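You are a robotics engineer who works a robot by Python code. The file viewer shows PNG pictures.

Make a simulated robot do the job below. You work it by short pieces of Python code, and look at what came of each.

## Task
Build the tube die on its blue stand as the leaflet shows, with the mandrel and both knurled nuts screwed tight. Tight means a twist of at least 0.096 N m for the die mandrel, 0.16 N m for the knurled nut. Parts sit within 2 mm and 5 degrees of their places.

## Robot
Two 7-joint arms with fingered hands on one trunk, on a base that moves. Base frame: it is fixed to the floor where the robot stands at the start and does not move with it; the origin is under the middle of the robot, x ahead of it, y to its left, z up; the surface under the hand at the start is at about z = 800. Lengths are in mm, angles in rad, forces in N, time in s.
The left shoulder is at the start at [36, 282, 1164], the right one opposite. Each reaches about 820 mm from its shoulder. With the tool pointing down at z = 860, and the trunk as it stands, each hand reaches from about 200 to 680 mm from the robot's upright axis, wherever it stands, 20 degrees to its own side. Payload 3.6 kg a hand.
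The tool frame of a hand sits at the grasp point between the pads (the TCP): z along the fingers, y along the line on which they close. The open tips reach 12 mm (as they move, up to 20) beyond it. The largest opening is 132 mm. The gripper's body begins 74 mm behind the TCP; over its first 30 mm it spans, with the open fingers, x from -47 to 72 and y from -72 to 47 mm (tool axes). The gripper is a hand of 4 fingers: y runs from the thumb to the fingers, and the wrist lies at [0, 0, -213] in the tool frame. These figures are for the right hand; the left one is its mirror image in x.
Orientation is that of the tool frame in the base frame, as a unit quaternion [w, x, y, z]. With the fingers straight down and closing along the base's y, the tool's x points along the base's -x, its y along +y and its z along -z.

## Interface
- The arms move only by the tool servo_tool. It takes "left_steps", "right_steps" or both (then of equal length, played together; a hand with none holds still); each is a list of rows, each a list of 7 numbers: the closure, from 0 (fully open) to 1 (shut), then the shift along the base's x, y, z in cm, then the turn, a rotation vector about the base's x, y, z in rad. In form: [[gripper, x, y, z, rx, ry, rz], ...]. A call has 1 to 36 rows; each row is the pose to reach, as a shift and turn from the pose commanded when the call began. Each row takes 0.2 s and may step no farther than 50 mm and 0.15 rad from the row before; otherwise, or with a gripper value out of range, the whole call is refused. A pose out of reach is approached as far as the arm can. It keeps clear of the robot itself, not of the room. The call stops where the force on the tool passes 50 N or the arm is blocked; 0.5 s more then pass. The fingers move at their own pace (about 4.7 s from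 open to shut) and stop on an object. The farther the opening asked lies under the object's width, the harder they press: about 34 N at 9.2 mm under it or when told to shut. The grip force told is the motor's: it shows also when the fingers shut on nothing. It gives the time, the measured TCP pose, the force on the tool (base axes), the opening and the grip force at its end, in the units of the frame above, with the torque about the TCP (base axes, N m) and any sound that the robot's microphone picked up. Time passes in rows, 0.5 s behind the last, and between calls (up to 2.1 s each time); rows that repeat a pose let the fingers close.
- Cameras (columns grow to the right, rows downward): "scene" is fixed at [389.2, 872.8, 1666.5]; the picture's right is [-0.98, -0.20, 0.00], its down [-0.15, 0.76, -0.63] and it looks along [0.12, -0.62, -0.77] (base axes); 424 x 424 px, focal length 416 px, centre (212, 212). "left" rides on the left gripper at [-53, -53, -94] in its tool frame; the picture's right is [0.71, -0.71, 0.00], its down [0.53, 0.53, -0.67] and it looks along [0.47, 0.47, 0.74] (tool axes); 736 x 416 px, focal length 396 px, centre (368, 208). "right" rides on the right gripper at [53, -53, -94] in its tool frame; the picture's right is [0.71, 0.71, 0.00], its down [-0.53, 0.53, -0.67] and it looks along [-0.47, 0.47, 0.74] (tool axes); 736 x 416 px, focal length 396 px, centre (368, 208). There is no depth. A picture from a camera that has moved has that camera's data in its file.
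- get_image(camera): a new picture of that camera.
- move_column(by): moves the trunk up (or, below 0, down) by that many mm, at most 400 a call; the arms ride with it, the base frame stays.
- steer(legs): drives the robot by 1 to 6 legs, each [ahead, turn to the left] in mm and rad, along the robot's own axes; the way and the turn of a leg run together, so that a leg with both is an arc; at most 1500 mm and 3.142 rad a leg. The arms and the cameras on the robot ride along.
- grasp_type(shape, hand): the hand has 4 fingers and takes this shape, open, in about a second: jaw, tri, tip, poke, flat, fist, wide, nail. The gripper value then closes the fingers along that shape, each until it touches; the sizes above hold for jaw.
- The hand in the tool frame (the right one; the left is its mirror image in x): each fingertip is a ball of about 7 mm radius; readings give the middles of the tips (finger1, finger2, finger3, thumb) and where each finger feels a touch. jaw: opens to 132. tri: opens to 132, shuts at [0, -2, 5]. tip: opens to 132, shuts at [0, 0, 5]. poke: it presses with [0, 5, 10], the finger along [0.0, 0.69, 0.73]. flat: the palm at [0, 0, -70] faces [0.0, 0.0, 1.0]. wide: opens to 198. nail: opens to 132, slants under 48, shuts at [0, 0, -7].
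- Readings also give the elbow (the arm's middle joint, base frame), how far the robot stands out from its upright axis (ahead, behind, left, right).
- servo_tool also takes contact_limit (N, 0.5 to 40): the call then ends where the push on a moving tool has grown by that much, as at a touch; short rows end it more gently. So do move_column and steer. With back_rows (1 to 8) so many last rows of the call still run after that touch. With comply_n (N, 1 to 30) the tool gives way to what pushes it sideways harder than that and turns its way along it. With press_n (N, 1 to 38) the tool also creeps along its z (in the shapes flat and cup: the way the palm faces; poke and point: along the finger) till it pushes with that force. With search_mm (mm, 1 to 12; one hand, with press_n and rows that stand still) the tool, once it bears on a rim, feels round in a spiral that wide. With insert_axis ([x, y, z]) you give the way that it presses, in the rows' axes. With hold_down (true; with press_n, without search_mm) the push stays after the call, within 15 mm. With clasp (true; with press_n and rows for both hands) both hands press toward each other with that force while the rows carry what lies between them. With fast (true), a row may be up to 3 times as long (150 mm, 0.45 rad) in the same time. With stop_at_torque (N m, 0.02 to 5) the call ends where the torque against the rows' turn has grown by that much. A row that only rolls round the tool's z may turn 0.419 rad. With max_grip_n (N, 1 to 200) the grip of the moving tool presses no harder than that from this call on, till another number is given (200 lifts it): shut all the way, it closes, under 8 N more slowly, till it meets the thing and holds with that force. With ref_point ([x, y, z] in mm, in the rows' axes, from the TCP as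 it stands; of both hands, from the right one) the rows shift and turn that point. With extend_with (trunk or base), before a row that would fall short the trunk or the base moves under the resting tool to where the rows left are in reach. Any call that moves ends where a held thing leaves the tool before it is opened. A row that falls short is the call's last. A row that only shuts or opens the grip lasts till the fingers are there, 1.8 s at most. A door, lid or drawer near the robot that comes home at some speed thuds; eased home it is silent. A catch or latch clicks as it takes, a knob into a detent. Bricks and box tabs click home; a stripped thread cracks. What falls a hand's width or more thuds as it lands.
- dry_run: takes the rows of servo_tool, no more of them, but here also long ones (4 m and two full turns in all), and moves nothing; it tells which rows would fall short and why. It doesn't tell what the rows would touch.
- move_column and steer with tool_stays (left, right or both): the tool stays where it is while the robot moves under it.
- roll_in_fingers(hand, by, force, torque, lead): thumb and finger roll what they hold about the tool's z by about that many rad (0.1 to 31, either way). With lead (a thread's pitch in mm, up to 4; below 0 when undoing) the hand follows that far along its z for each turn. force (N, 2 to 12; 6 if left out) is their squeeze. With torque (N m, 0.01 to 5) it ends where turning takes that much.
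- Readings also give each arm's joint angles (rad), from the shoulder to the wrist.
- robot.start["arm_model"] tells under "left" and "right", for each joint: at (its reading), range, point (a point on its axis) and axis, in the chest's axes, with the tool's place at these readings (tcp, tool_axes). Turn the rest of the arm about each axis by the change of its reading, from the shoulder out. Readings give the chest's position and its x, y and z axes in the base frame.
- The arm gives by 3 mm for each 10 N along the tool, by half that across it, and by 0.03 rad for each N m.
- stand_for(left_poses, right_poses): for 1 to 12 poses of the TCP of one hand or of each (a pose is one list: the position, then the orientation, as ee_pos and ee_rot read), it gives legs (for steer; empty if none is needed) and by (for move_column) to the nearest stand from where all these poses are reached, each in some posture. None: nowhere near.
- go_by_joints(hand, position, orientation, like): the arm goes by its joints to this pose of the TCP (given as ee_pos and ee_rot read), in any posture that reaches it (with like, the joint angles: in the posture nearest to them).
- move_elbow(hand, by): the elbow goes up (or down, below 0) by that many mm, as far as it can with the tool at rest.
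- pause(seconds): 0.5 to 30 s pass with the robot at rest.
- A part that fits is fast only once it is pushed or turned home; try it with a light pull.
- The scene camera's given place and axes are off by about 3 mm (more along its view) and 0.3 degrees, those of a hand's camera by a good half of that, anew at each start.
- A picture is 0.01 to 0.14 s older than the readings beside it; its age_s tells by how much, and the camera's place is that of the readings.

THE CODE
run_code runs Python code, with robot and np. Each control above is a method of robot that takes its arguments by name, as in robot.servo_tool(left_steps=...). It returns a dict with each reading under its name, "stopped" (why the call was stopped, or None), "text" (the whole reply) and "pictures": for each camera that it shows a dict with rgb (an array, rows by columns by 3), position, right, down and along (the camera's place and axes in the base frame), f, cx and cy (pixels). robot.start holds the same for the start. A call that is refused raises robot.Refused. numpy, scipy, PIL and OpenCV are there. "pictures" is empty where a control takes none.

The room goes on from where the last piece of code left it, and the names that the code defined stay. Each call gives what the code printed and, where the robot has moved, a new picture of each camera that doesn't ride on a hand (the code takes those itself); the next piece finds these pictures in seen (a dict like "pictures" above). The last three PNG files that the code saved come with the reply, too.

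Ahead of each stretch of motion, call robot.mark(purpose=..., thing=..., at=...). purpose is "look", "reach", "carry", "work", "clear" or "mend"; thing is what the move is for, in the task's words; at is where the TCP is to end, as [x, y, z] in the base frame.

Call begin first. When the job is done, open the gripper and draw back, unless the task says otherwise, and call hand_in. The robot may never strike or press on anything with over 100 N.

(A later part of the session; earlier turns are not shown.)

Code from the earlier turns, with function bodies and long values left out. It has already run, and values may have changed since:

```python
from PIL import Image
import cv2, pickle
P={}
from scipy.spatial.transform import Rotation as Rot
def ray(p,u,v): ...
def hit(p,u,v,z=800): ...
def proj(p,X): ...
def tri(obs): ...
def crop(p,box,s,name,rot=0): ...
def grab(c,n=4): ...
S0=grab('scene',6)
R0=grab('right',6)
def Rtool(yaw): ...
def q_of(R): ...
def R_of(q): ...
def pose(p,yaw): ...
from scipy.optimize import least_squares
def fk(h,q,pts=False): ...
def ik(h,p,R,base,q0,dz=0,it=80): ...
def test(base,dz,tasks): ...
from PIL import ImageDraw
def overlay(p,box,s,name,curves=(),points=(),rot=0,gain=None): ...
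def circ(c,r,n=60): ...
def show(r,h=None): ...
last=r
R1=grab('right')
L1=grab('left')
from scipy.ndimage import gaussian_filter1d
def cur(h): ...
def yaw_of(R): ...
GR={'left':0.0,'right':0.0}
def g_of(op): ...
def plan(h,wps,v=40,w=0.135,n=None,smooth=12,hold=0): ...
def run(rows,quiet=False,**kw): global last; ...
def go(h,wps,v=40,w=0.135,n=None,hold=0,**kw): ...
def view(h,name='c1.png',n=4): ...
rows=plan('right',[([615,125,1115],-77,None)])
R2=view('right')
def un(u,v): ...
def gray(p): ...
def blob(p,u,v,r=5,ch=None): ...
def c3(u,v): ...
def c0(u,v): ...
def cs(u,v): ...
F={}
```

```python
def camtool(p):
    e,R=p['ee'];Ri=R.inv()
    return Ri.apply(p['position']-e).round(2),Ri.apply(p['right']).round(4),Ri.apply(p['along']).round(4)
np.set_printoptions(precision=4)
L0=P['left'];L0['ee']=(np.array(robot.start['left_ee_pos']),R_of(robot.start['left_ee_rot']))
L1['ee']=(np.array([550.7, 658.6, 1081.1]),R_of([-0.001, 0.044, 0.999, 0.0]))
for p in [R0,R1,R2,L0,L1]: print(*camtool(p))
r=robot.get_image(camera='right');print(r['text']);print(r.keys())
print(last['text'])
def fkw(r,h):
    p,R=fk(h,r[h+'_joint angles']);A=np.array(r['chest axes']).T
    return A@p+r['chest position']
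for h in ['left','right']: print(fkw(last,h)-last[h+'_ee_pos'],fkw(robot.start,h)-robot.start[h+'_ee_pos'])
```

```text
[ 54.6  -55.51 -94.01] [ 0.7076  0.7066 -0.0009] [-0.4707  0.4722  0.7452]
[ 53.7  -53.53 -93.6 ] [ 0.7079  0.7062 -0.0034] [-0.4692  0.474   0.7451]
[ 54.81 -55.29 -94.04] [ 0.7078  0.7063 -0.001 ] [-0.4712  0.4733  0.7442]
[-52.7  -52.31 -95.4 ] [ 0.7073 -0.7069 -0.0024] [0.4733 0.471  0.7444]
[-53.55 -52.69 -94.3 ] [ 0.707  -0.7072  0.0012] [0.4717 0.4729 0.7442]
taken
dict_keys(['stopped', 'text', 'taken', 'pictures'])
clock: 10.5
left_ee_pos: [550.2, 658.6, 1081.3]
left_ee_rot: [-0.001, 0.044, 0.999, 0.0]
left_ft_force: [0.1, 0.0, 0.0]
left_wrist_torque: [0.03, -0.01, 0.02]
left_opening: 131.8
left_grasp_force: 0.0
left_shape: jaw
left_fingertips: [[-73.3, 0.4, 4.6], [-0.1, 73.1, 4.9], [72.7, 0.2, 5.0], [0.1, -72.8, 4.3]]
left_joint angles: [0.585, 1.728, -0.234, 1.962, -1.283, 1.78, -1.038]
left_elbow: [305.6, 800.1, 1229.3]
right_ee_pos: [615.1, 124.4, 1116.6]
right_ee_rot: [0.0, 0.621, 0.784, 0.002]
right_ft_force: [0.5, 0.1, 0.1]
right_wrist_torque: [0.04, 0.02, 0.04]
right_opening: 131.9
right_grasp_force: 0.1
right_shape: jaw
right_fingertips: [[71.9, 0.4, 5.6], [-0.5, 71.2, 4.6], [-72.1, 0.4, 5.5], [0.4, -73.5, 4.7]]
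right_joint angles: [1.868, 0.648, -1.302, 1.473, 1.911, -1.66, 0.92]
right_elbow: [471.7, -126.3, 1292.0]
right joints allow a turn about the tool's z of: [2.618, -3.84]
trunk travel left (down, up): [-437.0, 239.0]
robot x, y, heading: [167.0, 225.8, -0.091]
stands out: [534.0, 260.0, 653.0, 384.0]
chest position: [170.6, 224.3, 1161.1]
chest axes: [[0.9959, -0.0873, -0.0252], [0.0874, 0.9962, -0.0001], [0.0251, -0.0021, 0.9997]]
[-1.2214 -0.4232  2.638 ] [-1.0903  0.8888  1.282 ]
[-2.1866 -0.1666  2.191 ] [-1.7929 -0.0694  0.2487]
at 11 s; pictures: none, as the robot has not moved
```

```python
from scipy.ndimage import map_coordinates
np.set_printoptions(precision=2)
def edge_pts(p,c,r,angs,rng=3,R=None):
    t=np.radians(angs);D=np.c_[np.cos(t),np.sin(t),0*t];Tn=np.c_[-np.sin(t),np.cos(t),0*t]
    X=np.array(c)+r*D;uv=proj(p,X);tg=proj(p,X+.01*Tn)-uv
    nn=np.c_[tg[:,1],-tg[:,0]];nn/=np.linalg.norm(nn,axis=1)[:,None]
    s=np.arange(-rng,rng+.01,.1);Q=uv[:,None]+s[None,:,None]*nn[:,None]
    V=np.stack([map_coordinates(p['rgb'][...,k].astype(float),[Q[...,1]-.5,Q[...,0]-.5],order=1,mode='nearest') for k in range(3)],-1)
    G=np.linalg.norm(gaussian_filter1d(V,5,axis=1,order=1,mode='nearest'),axis=2)
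    i=G.argmax(1);ok=(i>2)&(i<len(s)-3)&(G.max(1)>.4)&(uv[:,1]>2)&(uv[:,1]<p['rgb'].shape[0]-2)
    return Q[np.arange(len(i)),i][ok],nn[ok],D[ok]
def fitc(views,c,r,fixz=False,fixr=False,rngs=(3,2,1.5),verbose=True):
    """views: list of (p, angles or None); angles in degrees, 0 = toward the camera"""
    x=np.r_[c,r].astype(float);free=[0,1]+([] if fixz else [2])+([] if fixr else [3])
    for rg in rngs:
        E=[]
        for p,a in views:
            a0=np.degrees(np.arctan2(*(p['position']-x[:3])[1::-1]))
            E.append((p,)+edge_pts(p,x[:3],x[3],a0+(np.arange(0,360,4) if a is None else np.array(a)),rg))
        def res(y):
            z=x.copy();z[free]=y
            return np.concatenate([((proj(p,z[:3]+z[3]*D)-Q)*nn).sum(1) for p,Q,nn,D in E])
        s=least_squares(res,x[free],loss='cauchy',f_scale=.4);x[free]=s.x
    if verbose: print('fit',x.round(2),'med',np.median(np.abs(s.fun)).round(2),'n',len(s.fun))
    return x
def topview(p,c,z,half=40,s=12,name=None,circles=(),gain=None,ang=0):
    """rectified view of plane z; picture up = +x, picture left = +y (turned by ang)"""
    n=int(2*half*s);a=half-(np.arange(n)+.5)/s
    A,B=np.meshgrid(a,a,indexing='ij');ca,sa=np.cos(np.radians(ang)),np.sin(np.radians(ang))
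    X=np.stack([c[0]+A*ca-B*sa,c[1]+A*sa+B*ca,0*A+z],-1);uv=proj(p,X).astype(np.float32)-.5
    rgb=p['rgb'] if not gain else (255*(p['rgb']/255.)**gain).astype(np.uint8)
    im=Image.fromarray(cv2.remap(rgb,uv[...,0],uv[...,1],cv2.INTER_CUBIC));d=ImageDraw.Draw(im)
    d.line([n/2-8,n/2,n/2+8,n/2],fill='red');d.line([n/2,n/2-8,n/2,n/2+8],fill='red')
    for r in circles:
        for t in np.radians(np.arange(0,360,5)):
            u,v=n/2+r*s*np.cos(t),n/2+r*s*np.sin(t);d.ellipse([u-1,v-1,u+1,v+1],fill='red')
    if name: im.save(name)
    return im
def strip(ims,name):
    W=sum(i.width for i in ims);Hh=max(i.height for i in ims);o=Image.new('RGB',(W,Hh));x=0
    for i in ims:o.paste(i,(x,0));x+=i.width
    o.save(name)
S1=grab('scene',6)
far=np.arange(95,266,4)
a=fitc([(R2,far)],hit(R2,*un(695,735),820),26,fixz=True)
a=fitc([(R0,far)],hit(R0,442/2,477/2,820),26,fixz=True)
a=fitc([(R1,far)],hit(R1,*un(1026,348),820),26,fixz=True)
a=fitc([(R1,far)],hit(R1,*c3(565,668),849),22,fixz=True)
strip([topview(p,[686,109],820,45,5.5,circles=[23,26]) for p in (R0,R2,S1)],'c1.png')
strip([topview(p,[860,280],820,45,5.5,circles=[23,26]) for p in (R0,R1,S0)],'c2.png')
strip([topview(p,[581,284],849,45,5.5,circles=[15,22]) for p in (R0,R1,S1)],'c3.png')
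```

```text
fit [681.42 107.27 820.    26.06] med 0.29 n 43
fit [688.8  106.89 820.    26.03] med 0.1 n 43
fit [862.28 278.99 820.    25.18] med 0.11 n 43
fit [577.61 285.49 849.    19.15] med 0.21 n 43
at 11 s; pictures: c1.png, c2.png, c3.png
```

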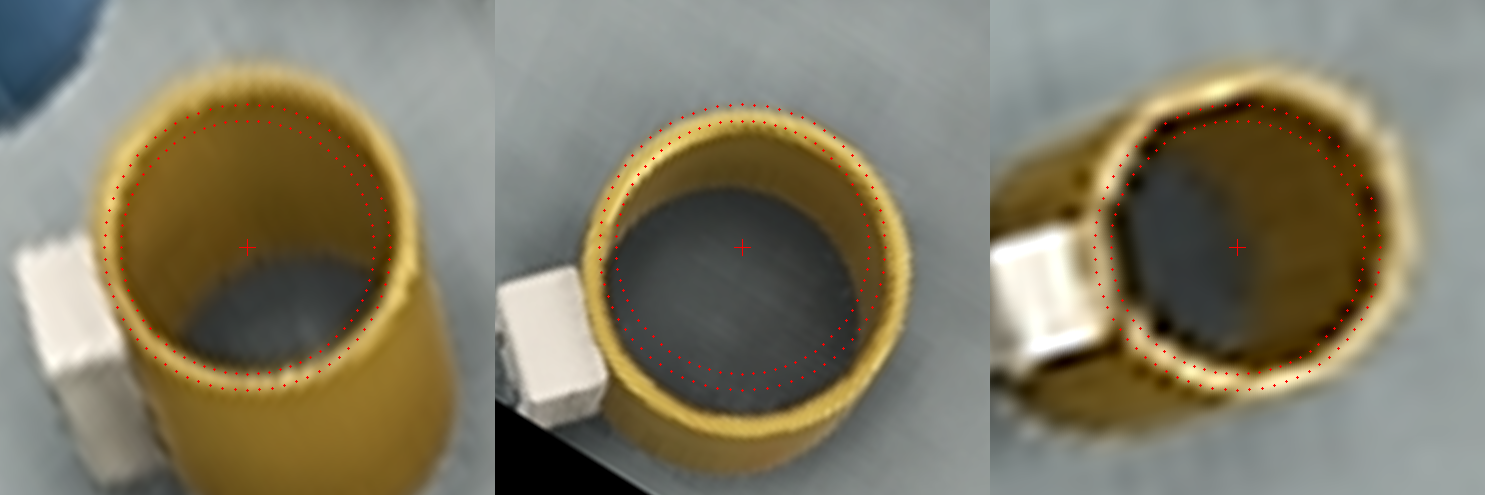

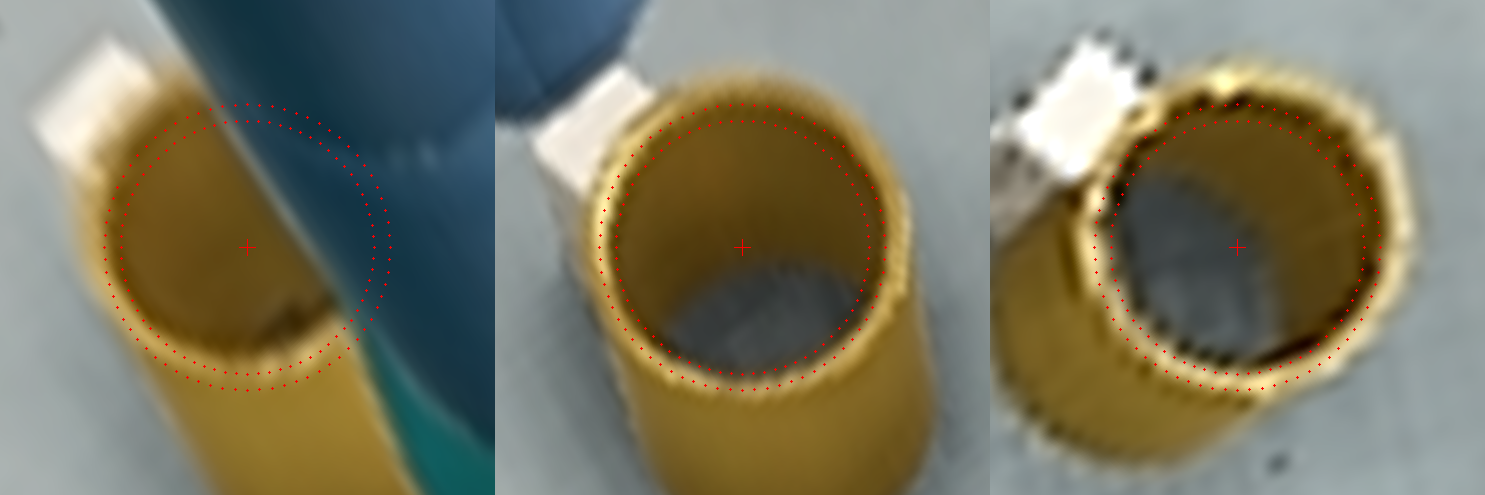

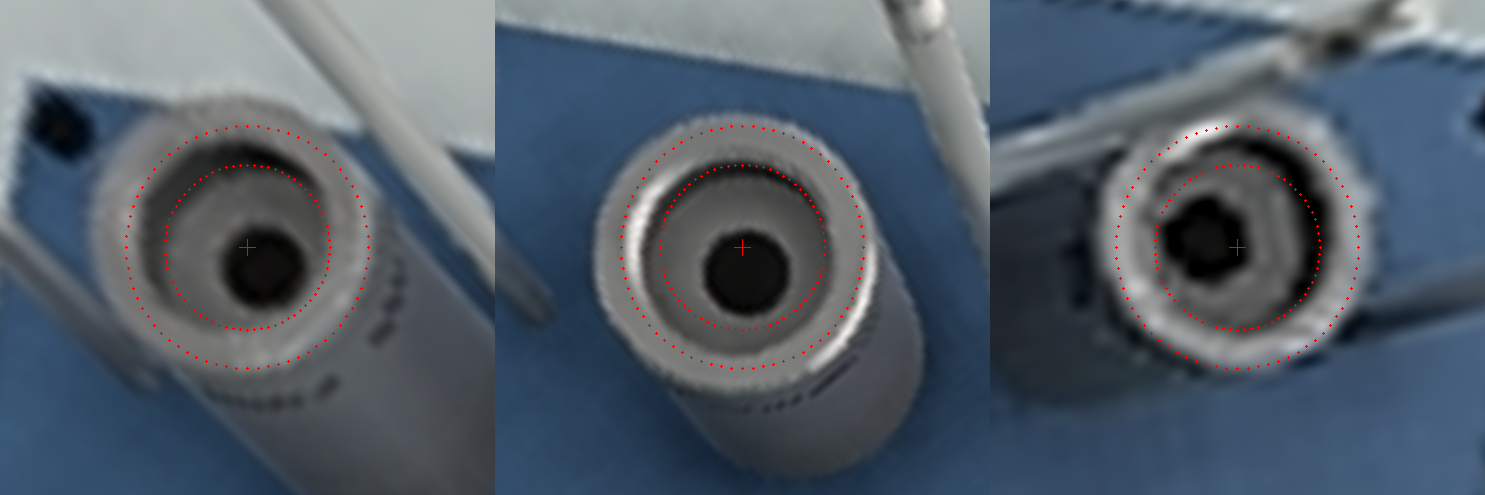

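```python
rows=plan('right',[([678,108,930],-117,86),([682,107,862],-117,86)],v=[40,30])
print(len(rows),robot.dry_run(right_steps=rows)['text'])
robot.mark(purpose='reach',thing='first heater band',at=[682,107,862])
run({'right':rows});R3=view('right');print(camtool(R3),R3['tips'])
```

```text
9 every row is in reach
right fingertips at the last pose, as now bent (base frame): [[714.0, 172.0, 856.0], [745.0, 75.0, 856.0], [648.0, 43.0, 856.0], [616.0, 141.0, 856.0]]
right t 12.8 stop None pos [680.7, 109.2, 860.8] yaw -117.1 z [-0.  0.] F [-0.2, -0.6, -0.4] T [-0.01, -0.05, -0.01] op 85.5 gf 0.1 q [1.511, 0.438, -1.573, 1.192, 1.655, -1.265, 1.422]
EXTRA {"right joints allow a turn about the tool's z of": [1.571, -4.363]}
(array([ 50.39, -52.86, -94.48]), array([0.7 , 0.71, 0.  ]), array([-0.47,  0.47,  0.75])) [[49.0, 0.0, 5.3], [-0.3, 49.3, 5.1], [-48.4, -0.2, 6.0], [-0.4, -49.9, 5.2]]
at 13 s; pictures: scene, c1.png
```

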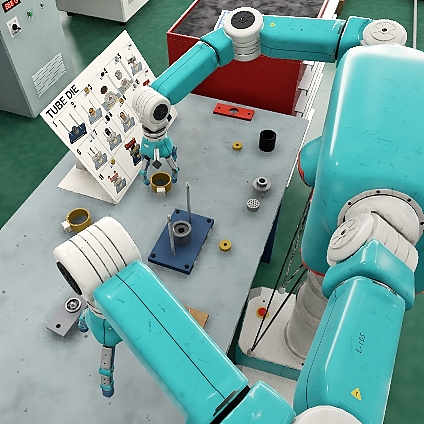

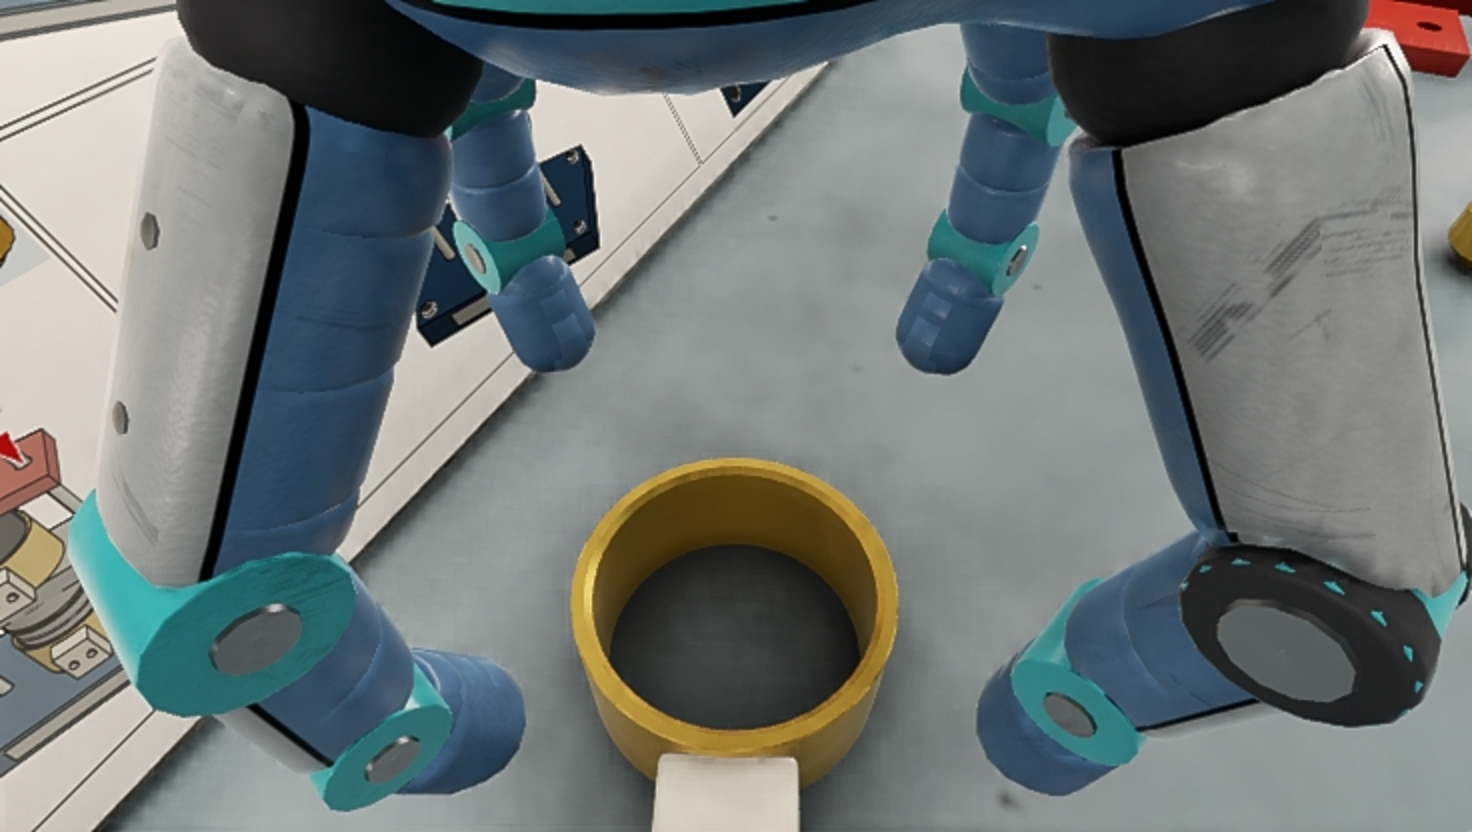

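```python
print(last['pictures'].keys())
for k,p in last['pictures'].items(): print(k,p['position'],p['along'])
print(R3['position'],R3['along'])
def settle(t=0.5):
    global last
    last=robot.pause(seconds=t);return last
r=settle();print(r['clock'],r['right_ee_pos'],r['right_ee_rot'],r['chest position'],r['left_ee_pos'])
p=view('right');print(p['position'],camtool(p))
# fingertips in the picture
def tipsW(p,h):
    e,R=p['ee'];return e+R.apply(np.array(p['tips']))
def nominal(p,c=(53,-53,-94)):
    q=dict(p);e,R=p['ee'];s=1 if p['h']=='right' else -1
    q['position']=e+R.apply([s*c[0],c[1],c[2]]);return q
overlay(nominal(p),(180,0,560,290),4,'c1.png',points=tipsW(p,'right'),rot=180)
a=fitc([(p,far),(R2,far)],[682,107,824],29,rngs=(5,3,2))
a=fitc([(p,far),(R0,far)],[682,107,824],29,rngs=(5,3,2))
```

```text
dict_keys([])
[656.6 177.7 955.6] [ 0.2  -0.63 -0.75]
13.3 [680.7, 109.0, 860.8] [-0.002, 0.853, 0.522, 0.001] [170.7, 224.2, 1161.2] [550.3, 658.6, 1081.3]
[656.5 177.6 955.6] (array([ 50.43, -52.99, -94.48]), array([0.7 , 0.71, 0.  ]), array([-0.47,  0.47,  0.75]))
fit [680.59 110.05 828.34  27.28] med 0.4 n 86
fit [682.19 105.52 823.84  27.4 ] med 0.4 n 85
at 13 s; pictures: scene, c1.png
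```

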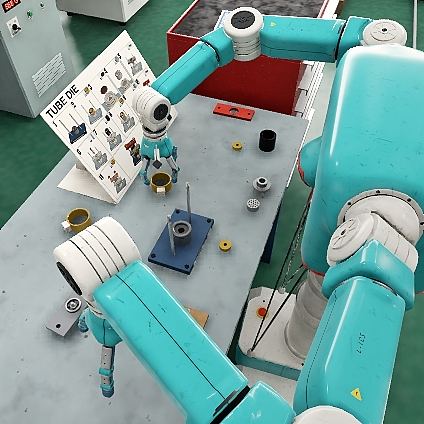

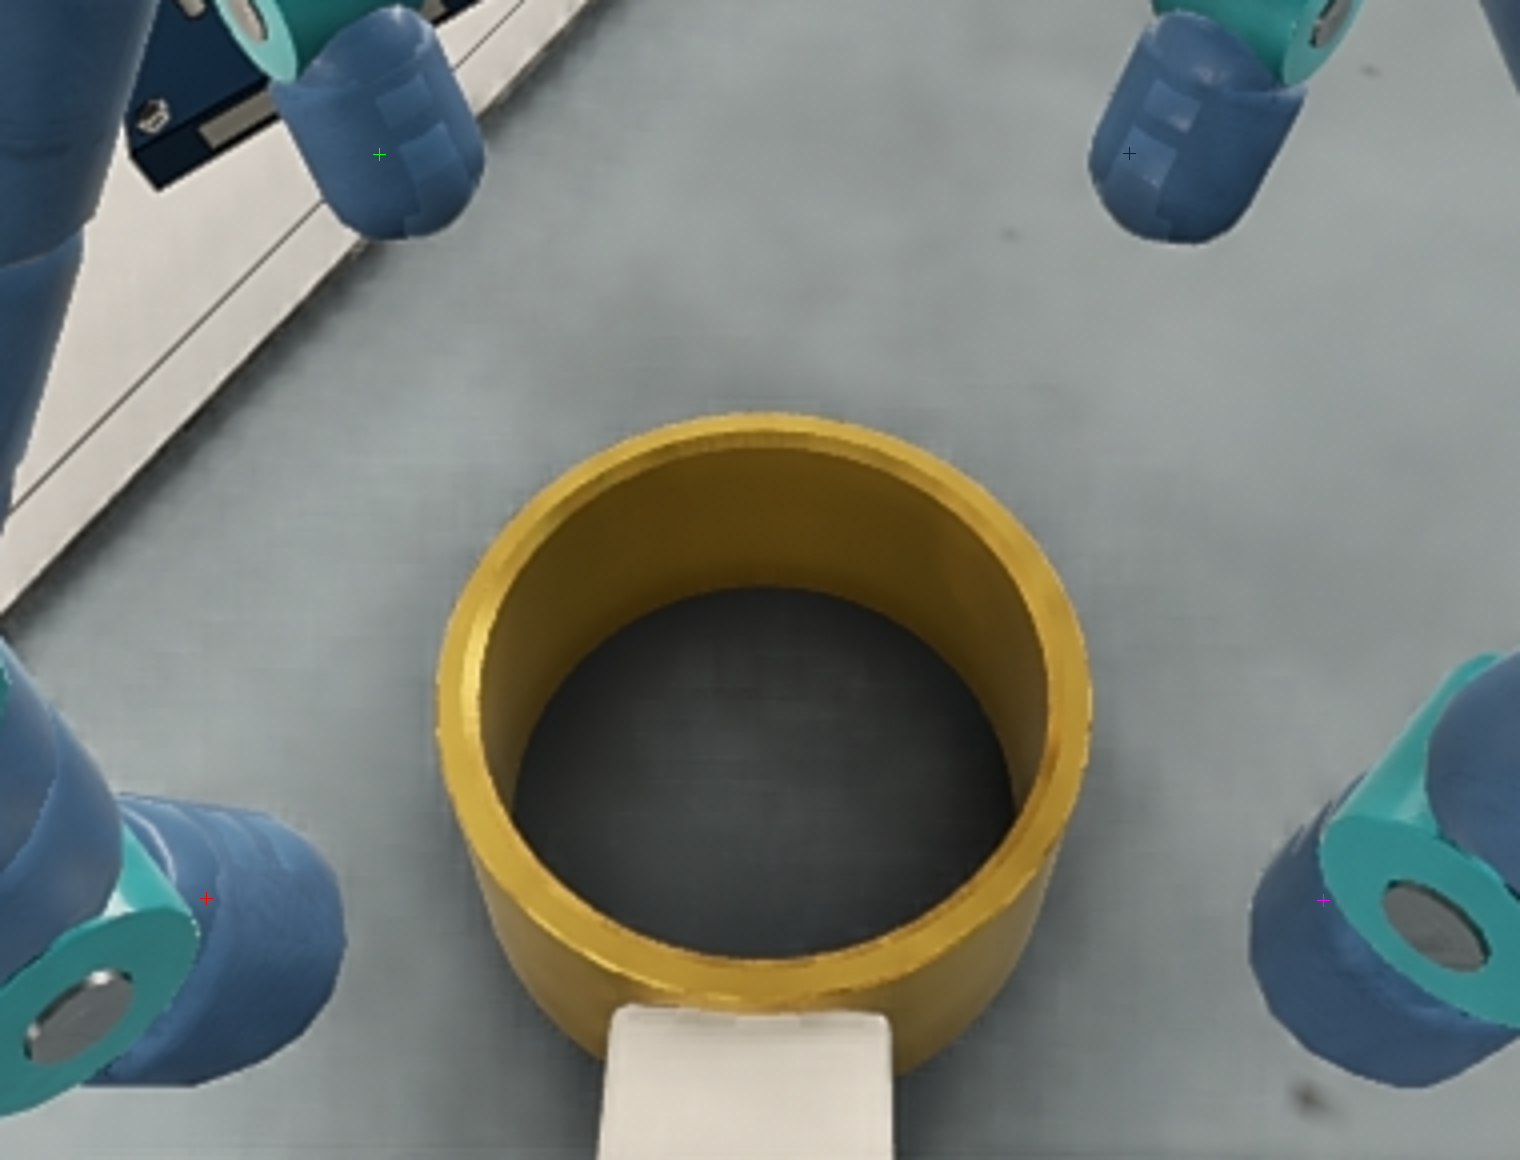

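```python
S2=grab('scene',6)
e=np.array([681,108,861.])
overlay(S2,(120,80,210,210),10,'c1.png',[circ(e+[0,0,z],49) for z in (74,100,130)])
a=fitc([(p,far)],[681.3,107.5,825],29.2,fixz=True,rngs=(2,1.5))
topview(p,a[:2],825,50,10,'c2.png',circles=[25.5,29],ang=-72)
```

```text
fit [680.89 106.85 825.    28.58] med 0.38 n 40
at 13 s; pictures: c1.png, c2.png
```

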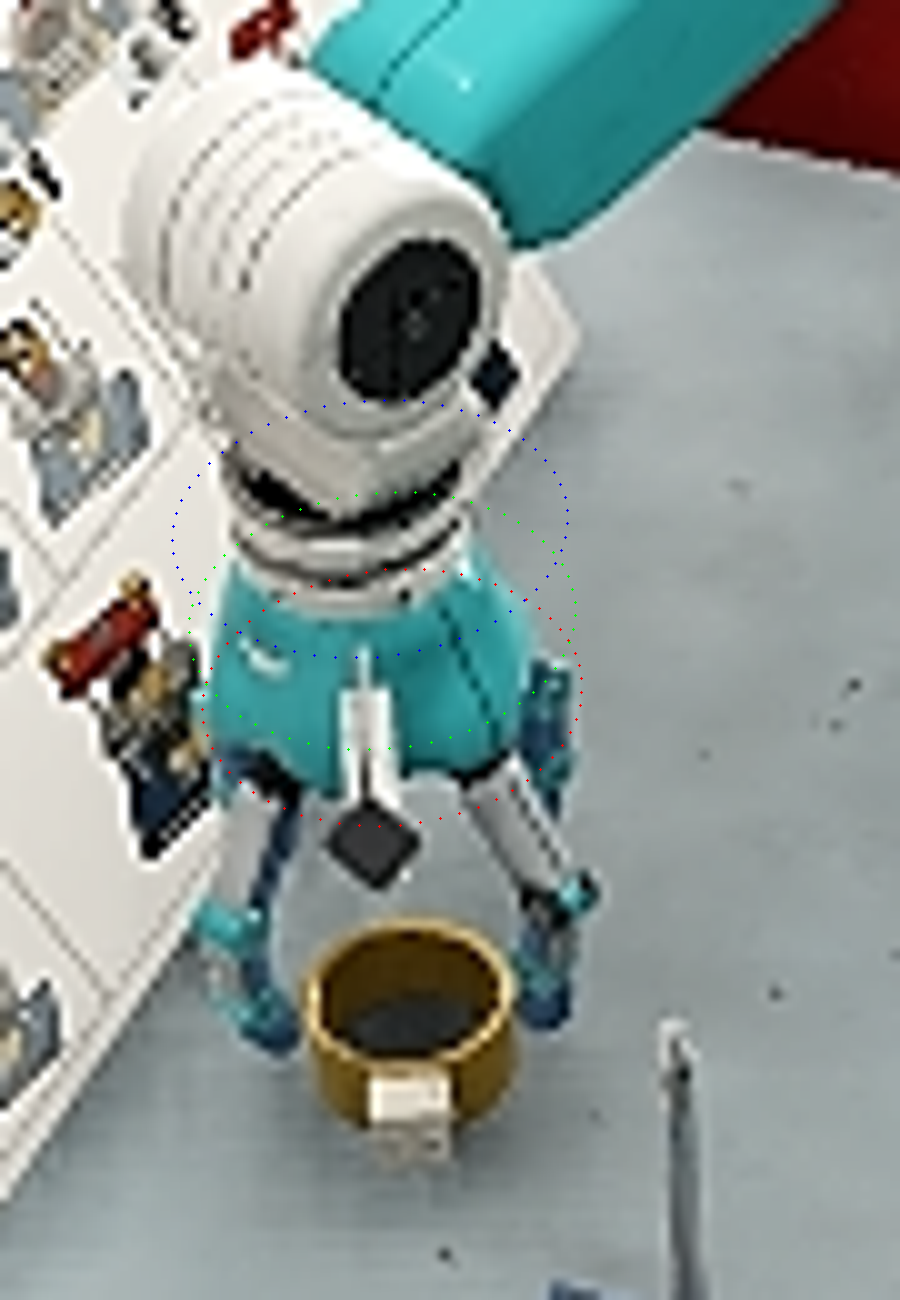

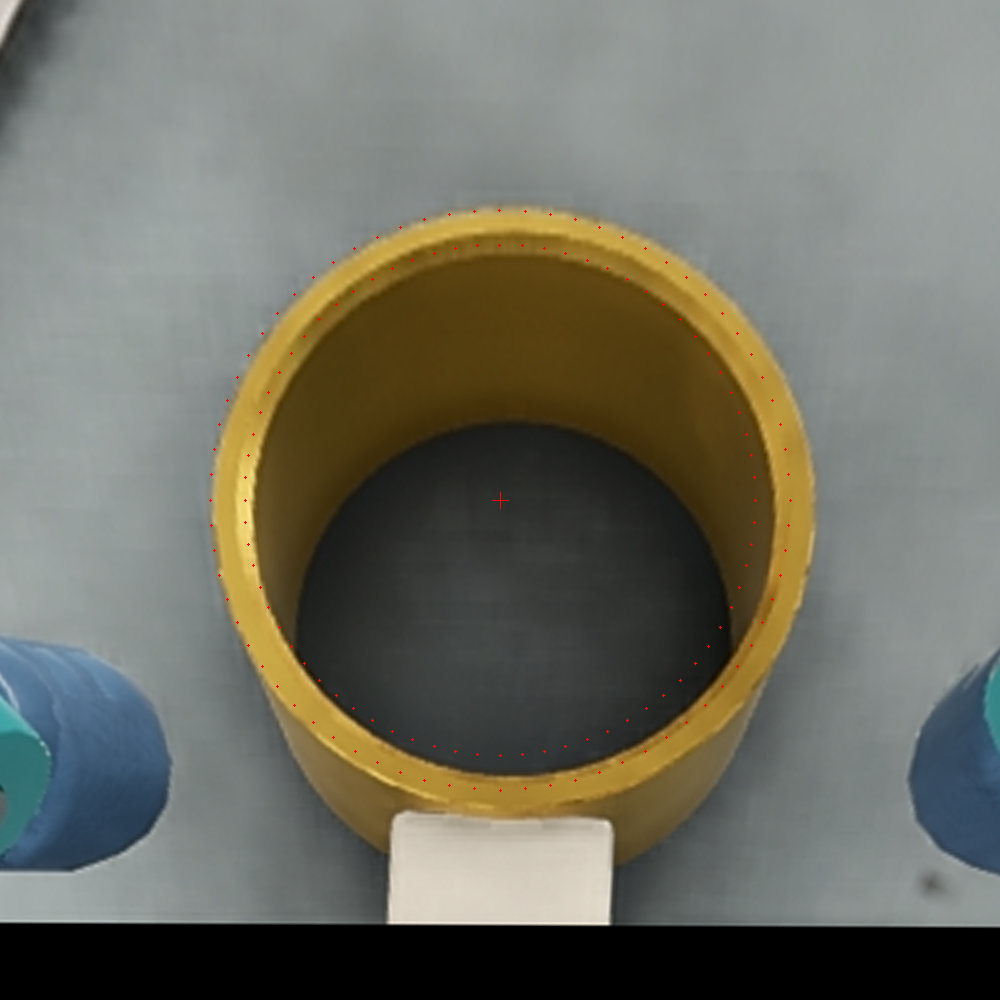

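```python
CMD={'right':[np.array([680.7,107.6,861.5]),Rtool(-117.05)],'left':[np.array([550.6,658.6,1081.2]),Rtool(-5.1)]}
def meas(h): return np.array(last[h+'_ee_pos'],float),R_of(last[h+'_ee_rot'])
def cur(h): return CMD[h][0].copy(),CMD[h][1]
LOG=[]
def report(r,h):
    R=R_of(r[h+'_ee_rot'])
    print(h,'t',r['clock'],'stop',r['stopped'],'pos',r[h+'_ee_pos'],'est',CMD[h][0].round(1),'yaw %.1f'%yaw_of(R),'z',(R.as_matrix()[:2,2]*1000).round(),'F',r[h+'_ft_force'],'T',r[h+'_wrist_torque'],'op',r[h+'_opening'],'gf',r[h+'_grasp_force'],'q',r[h+'_joint angles'])
    print('   tips',r[h+'_fingertips'])
    ex={k:v for k,v in r.items() if k not in robot.start and 'allow a turn' not in k}
    if ex: print('   EXTRA',ex)
def run(rows,quiet=False,blend=0.25,**kw):
    global last
    r=robot.servo_tool(**{h+'_steps':x for h,x in rows.items()},**kw);last=r;LOG.append(r)
    for h,x in rows.items():
        GR[h]=x[-1][0];pm,Rm=meas(h)
        pc=CMD[h][0]+10*np.array(x[-1][1:4]);Rc=Rot.from_rotvec(x[-1][4:])*CMD[h][1]
        err=pm-pc
        if r['stopped'] or 'press_n' in kw:
            pc[2]=pm[2];err[2]=0
        if np.linalg.norm(err)>4.5 or 'search_mm' in kw or 'comply_n' in kw:
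            print('   re-sync, err',err.round(1));pc=pm
        else: pc=pc+blend*err
        dr=(Rm*Rc.inv()).as_rotvec()
        Rc=Rm if np.linalg.norm(dr)>.03 else Rot.from_rotvec(blend*dr)*Rc
        CMD[h]=[pc,Rc]
        if not quiet: report(r,h)
    return r
def grip(h,op,n=2,**kw):
    return run({h:[[g_of(op),0,0,0,0,0,0]]*n},blend=0,**kw)
t=CMD['right'][0]+[2.2,1.0,0];t[2]=820
robot.mark(purpose='reach',thing='first heater band',at=t.tolist())
go('right',[(t,-119,74)],v=14)
R4=view('right','c1.png');print(camtool(R4))
grip('right',0,1,max_grip_n=12)
R5=view('right','c2.png');print(camtool(R5))
```

```text
right t 14.7 stop None pos [683.3, 107.8, 818.3] est [683.  108.4 819.6] yaw -118.9 z [-3. -2.] F [1.1, -0.2, -0.1] T [0.01, 0.0, 0.01] op 73.5 gf 0.2 q [1.447, 0.377, -1.59, 1.098, 1.616, -1.225, 1.417]
   tips [[44.5, 1.0, 5.1], [-0.4, 44.3, 4.6], [-43.7, 0.0, 5.1], [0.6, -42.6, 4.6]]
(array([ 51.97, -53.23, -94.74]), array([0.71, 0.71, 0.  ]), array([-0.47,  0.47,  0.74]))
right t 16.1 stop None pos [683.4, 107.8, 818.2] est [683.  108.4 819.6] yaw -118.9 z [-3. -2.] F [-0.9, -0.2, 0.4] T [-0.02, 0.02, -0.03] op 53.6 gf 11.9 q [1.447, 0.377, -1.59, 1.098, 1.616, -1.225, 1.417]
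   tips [[32.7, -0.5, 5.7], [-0.3, 32.6, 5.2], [-33.2, -0.7, 5.0], [-0.5, -33.1, 4.6]]
   EXTRA {'left_mean force': [-0.08, 0.03, 0.14], 'right_mean force': [0.18, 0.16, -0.01], 'right_touch': [[29.2, -0.7, 4.6], [0.8, 29.2, 4.7], [-28.7, 1.0, 5.0], [-1.0, -28.1, 5.3]]}
(array([ 52.02, -53.14, -94.64]), array([0.71, 0.71, 0.  ]), array([-0.47,  0.47,  0.74]))
at 16 s; pictures: scene, c1.png, c2.png
```

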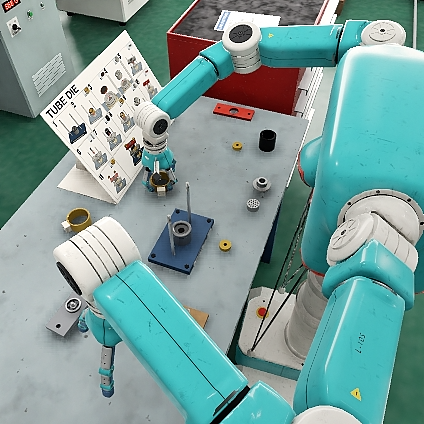

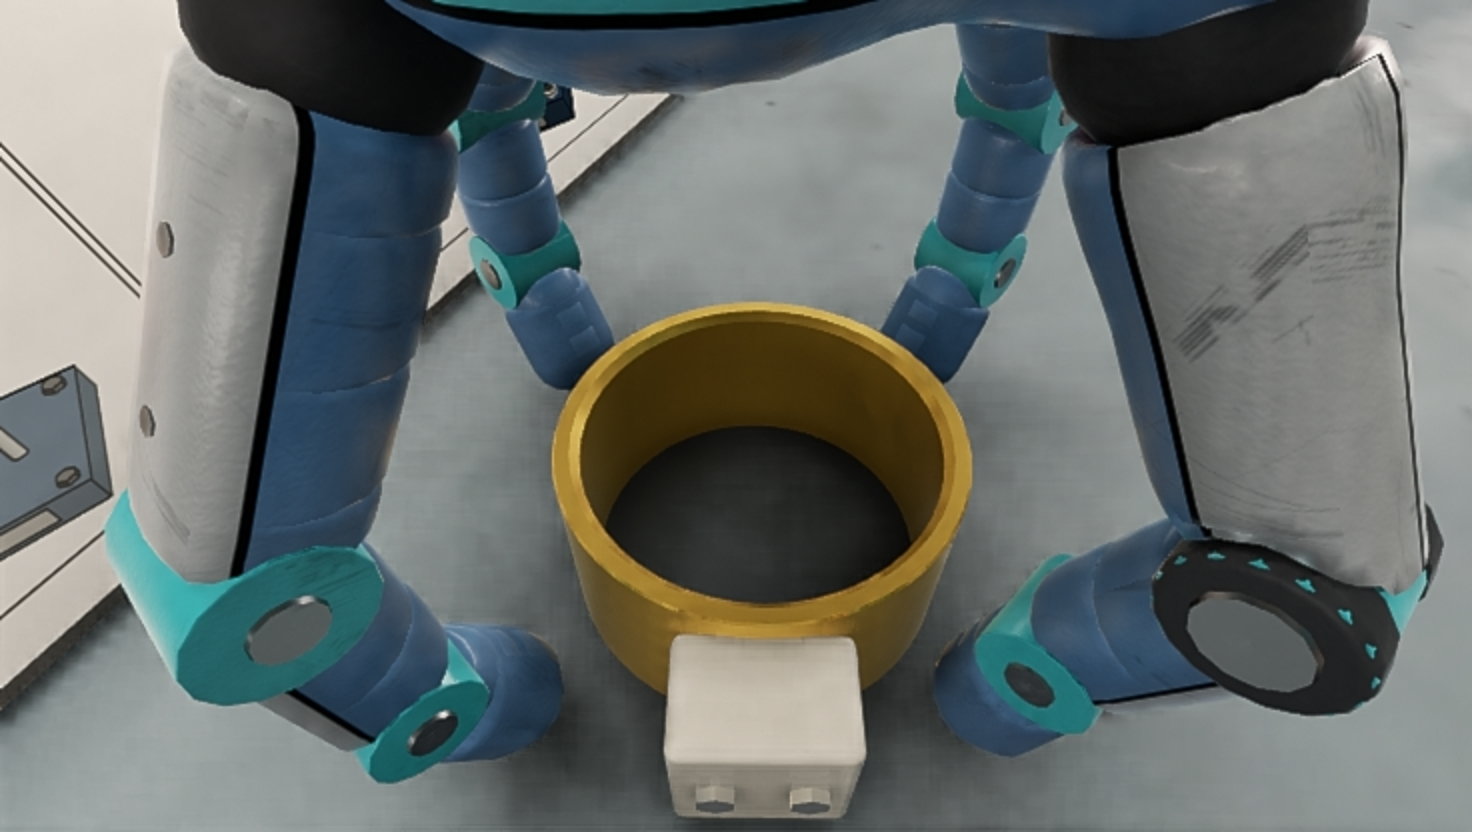

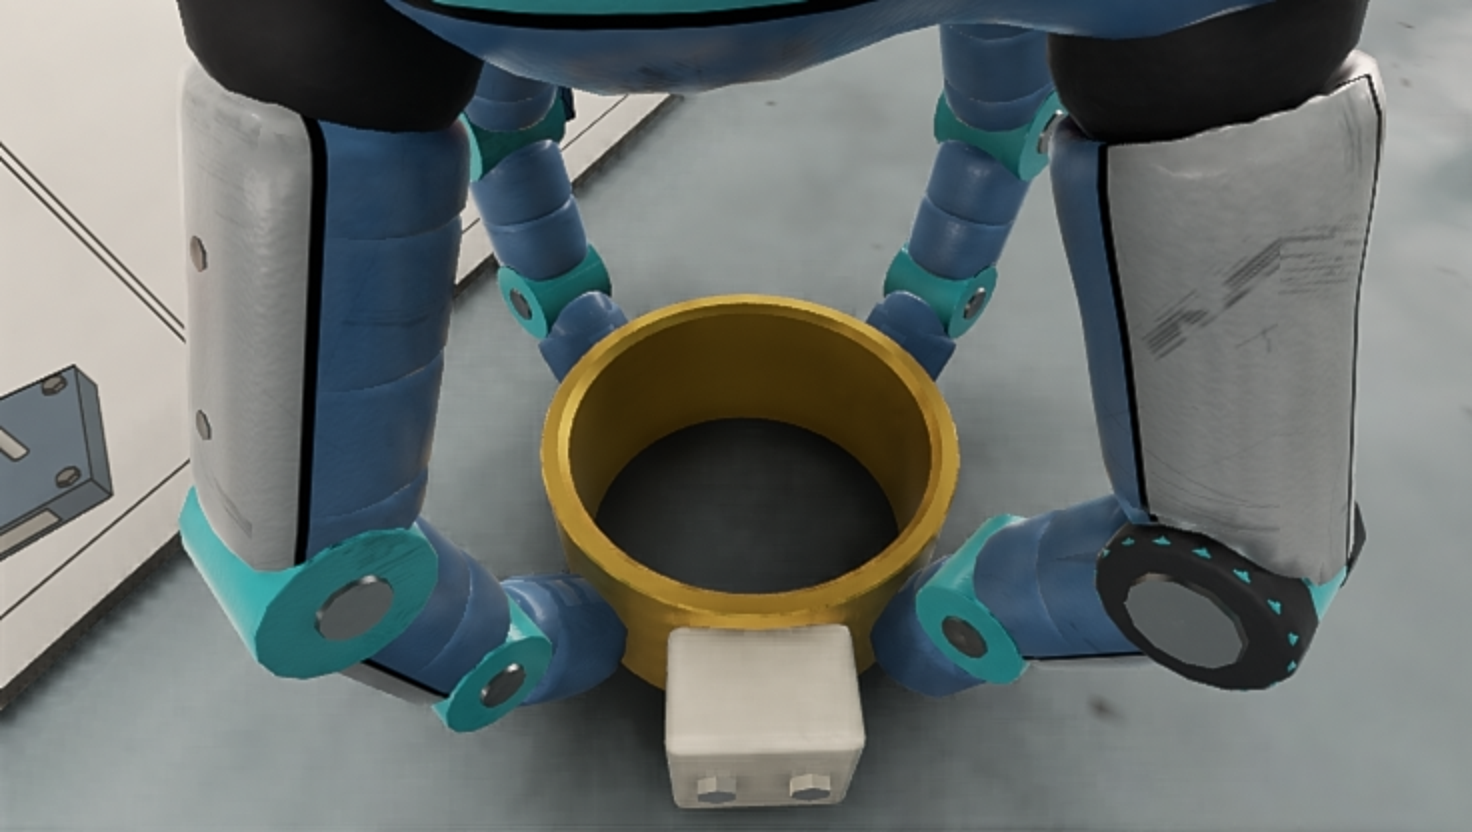

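```python
def edge_pts(p,c,r,angs,rng=3,ch=None):
    """ch: None (any edge) or rgb weights: the edge where that mix falls most going outward"""
    t=np.radians(angs);D=np.c_[np.cos(t),np.sin(t),0*t];Tn=np.c_[-np.sin(t),np.cos(t),0*t]
    X=np.array(c)+r*D;uv=proj(p,X);tg=proj(p,X+.01*Tn)-uv;ou=proj(p,X+.01*D)-uv
    nn=np.c_[tg[:,1],-tg[:,0]];nn/=np.linalg.norm(nn,axis=1)[:,None];nn*=np.sign((nn*ou).sum(1))[:,None]
    s=np.arange(-rng-1.5,rng+1.51,.1);Q=uv[:,None]+s[None,:,None]*nn[:,None]
    V=np.stack([map_coordinates(p['rgb'][...,k].astype(float),[Q[...,1]-.5,Q[...,0]-.5],order=1,mode='nearest') for k in range(3)],-1)
    G=gaussian_filter1d(V,5,axis=1,order=1,mode='nearest')[:,15:-15];Q=Q[:,15:-15]
    G=np.linalg.norm(G,axis=2) if ch is None else -G@np.array(ch,float)
    i=G.argmax(1);ok=(i>1)&(i<G.shape[1]-2)&(G.max(1)>.3)&(uv[:,1]>2)&(uv[:,1]<p['rgb'].shape[0]-2)
    return Q[np.arange(len(i)),i][ok],nn[ok],D[ok]
def fitc(views,c,r,fixz=False,fixr=False,rngs=(5,3,2),ch=None,verbose=True):
    x=np.r_[c,r].astype(float);free=[0,1]+([] if fixz else [2])+([] if fixr else [3])
    for rg in rngs:
        E=[]
        for p,a in views:
            a0=np.degrees(np.arctan2(*(p['position']-x[:3])[1::-1]))
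            E.append((p,)+edge_pts(p,x[:3],x[3],a0+(np.arange(0,360,3) if a is None else np.array(a)),rg,ch))
        def res(y):
            z=x.copy();z[free]=y
            return np.concatenate([((proj(p,z[:3]+z[3]*D)-Q)*nn).sum(1) for p,Q,nn,D in E])
        s=least_squares(res,x[free],loss='soft_l1',f_scale=.5);s=least_squares(res,s.x,loss='cauchy',f_scale=.3);x[free]=s.x
    if verbose: print('fit',x.round(2),'med',np.median(np.abs(s.fun)).round(2),'n',len(s.fun))
    return x
def mkR(right,along):
    a=np.array(along,float);a/=np.linalg.norm(a);r=np.array(right,float);r-=a*(r@a);r/=np.linalg.norm(r);return np.c_[r,np.cross(a,r),a]
cr=np.mean([camtool(q) for q in (R0,R1,R2,R3,R4)],0);print(cr.tolist())
CAL={'right':[cr[0].copy(),mkR(cr[1],cr[2])]}
cl=np.mean([camtool(q) for q in (L0,L1)],0);CAL['left']=[np.array([-53,-53,-94.3]),mkR(cl[1],cl[2])]
def model(p):
    q=dict(p);e,R=p['ee'];c,M=CAL[p['h']];W=R.as_matrix()@M
    q['position']=e+R.apply(c);q['right'],q['down'],q['along']=W.T;return q
YEL=(1,0,-1)
far=np.arange(80,281,3)
for q,c in ((R3,[680,108]),(R4,[681,109]),(R5,[682,108])):
    if q is R3: q['ee']=(np.array([680.7,107.6,861.5]),Rtool(-117.05))
    m=model(q);x=fitc([(m,far)],c+[825],30,fixr=True,ch=YEL,rngs=(10,4,2));print(q['ee'][0],q['ee'][1].inv().apply(x[:3]-q['ee'][0]))
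    xi=fitc([(m,np.arange(-50,51,3))],x[:3]-[0,0,1.2],26,fixr=True,ch=(-1,0,1),rngs=(4,2))
    xb=fitc([(m,np.arange(110,251,3))],x[:3]-[0,0,27],26,fixr=True,ch=(-1,0,1),rngs=(8,4,2))
topview(model(R5),x[:2],x[2]-3,50,10,'c2.png',circles=[26,30],ang=-74)
```

```text
[[53.09400000000001, -54.084, -94.174], [0.70736, 0.70682, 7.999999999999995e-05], [-0.47184, 0.47212, 0.7445999999999999]]
fit [679.96 108.53 825.61  30.  ] med 0.1 n 67
[680.7 107.6 861.5] [ 0.49 -1.09 35.89]
fit [679.71 109.11 825.37  26.  ] med 0.09 n 34
fit [679.78 109.31 800.05  26.  ] med 0.1 n 47
fit [678.52 108.49 826.18  30.  ] med 0.1 n 67
[683.   108.4  819.58] [-2.1  -3.97 -6.6 ]
fit [678.31 108.78 825.38  26.  ] med 0.05 n 34
fit [678.47 109.46 800.01  26.  ] med 0.09 n 47
fit [680.7  107.19 826.34  30.  ] med 0.11 n 67
[683.   108.4  819.58] [-2.18 -1.43 -6.76]
fit [680.2  108.02 825.4   26.  ] med 0.05 n 34
fit [680.74 108.11 800.16  26.  ] med 0.09 n 47
at 16 s; pictures: c2.png
```

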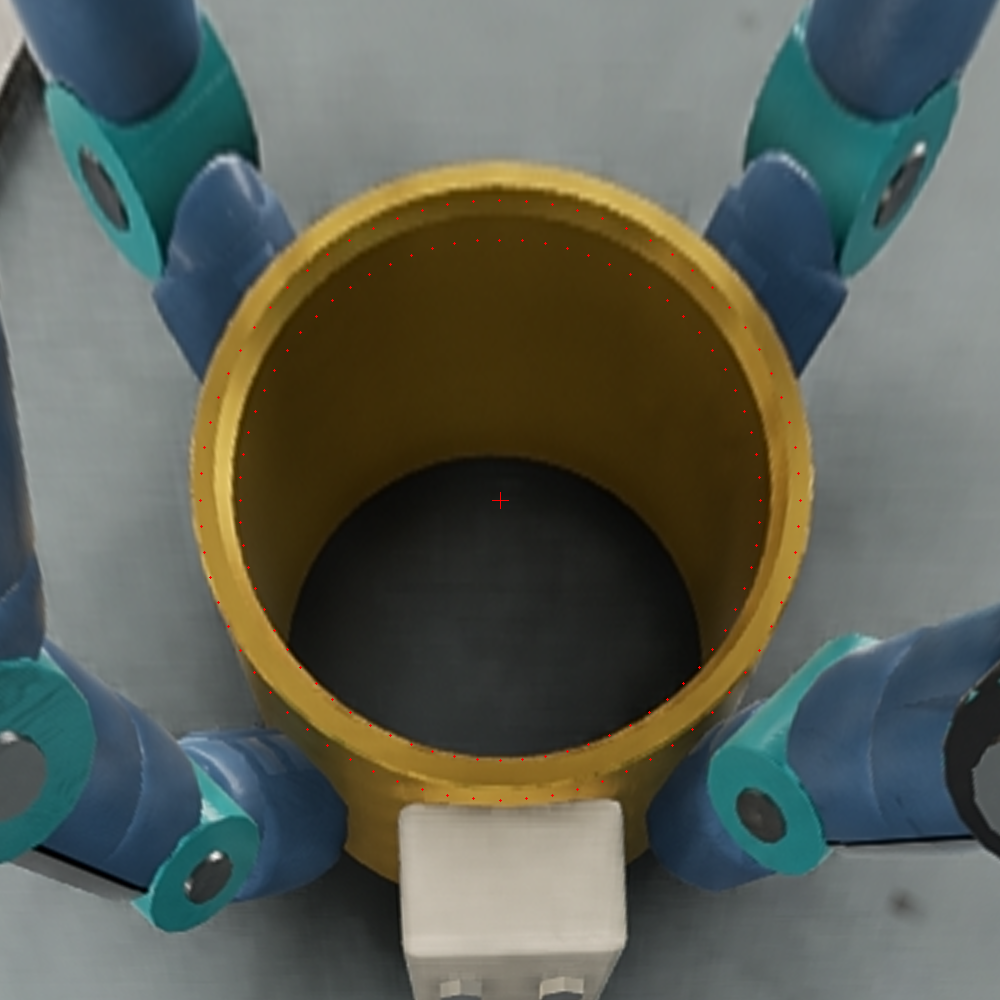

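```python
CAL['right'][0]=np.array([54.9,-52.3,-94.2])
rows=plan('right',[([683,108.5,850],None,None),([668,135,975],-100,None),([625,215,1015],-75,None),([581,285,1000],-55.8,None),([581,285,897],-55.8,None)],v=[25,42,42,42,30])
print(len(rows),robot.dry_run(right_steps=rows)['text'])
robot.mark(purpose='carry',thing='first heater band',at=[581,285,897])
run({'right':rows});R6=view('right');print(camtool(R6))
```

```text
15 every row is in reach
right fingertips at the last pose, as now bent (base frame): [[563.0, 312.0, 892.0], [609.0, 304.0, 892.0], [600.0, 258.0, 892.0], [554.0, 267.0, 892.0]]
   re-sync, err [  66.  -110.5    0. ]
right t 17.8 stop stopped in row 7 (right hand): the held thing left the tool; the commanded pose is now the measured one pos [647.0, 174.5, 995.6] est [647.  174.5 995.6] yaw -87.7 z [-3. -6.] F [-0.1, 1.1, -0.4] T [-0.02, 0.02, -0.01] op 30.6 gf 0.1 q [1.74, 0.421, -1.435, 1.3, 1.778, -1.48, 1.082]
   tips [[19.2, 0.4, 4.7], [0.7, 19.0, 5.4], [-18.4, -0.3, 5.0], [-0.1, -22.4, 5.1]]
   EXTRA {'heard': 'thud', 'stopped in row 7 (right hand)': 'the held thing left the tool; the commanded pose is now the measured one'}
(array([ 52.22, -55.41, -93.78]), array([ 0.71,  0.71, -0.  ]), array([-0.47,  0.47,  0.75]))
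at 18 s; pictures: scene, c1.png
```

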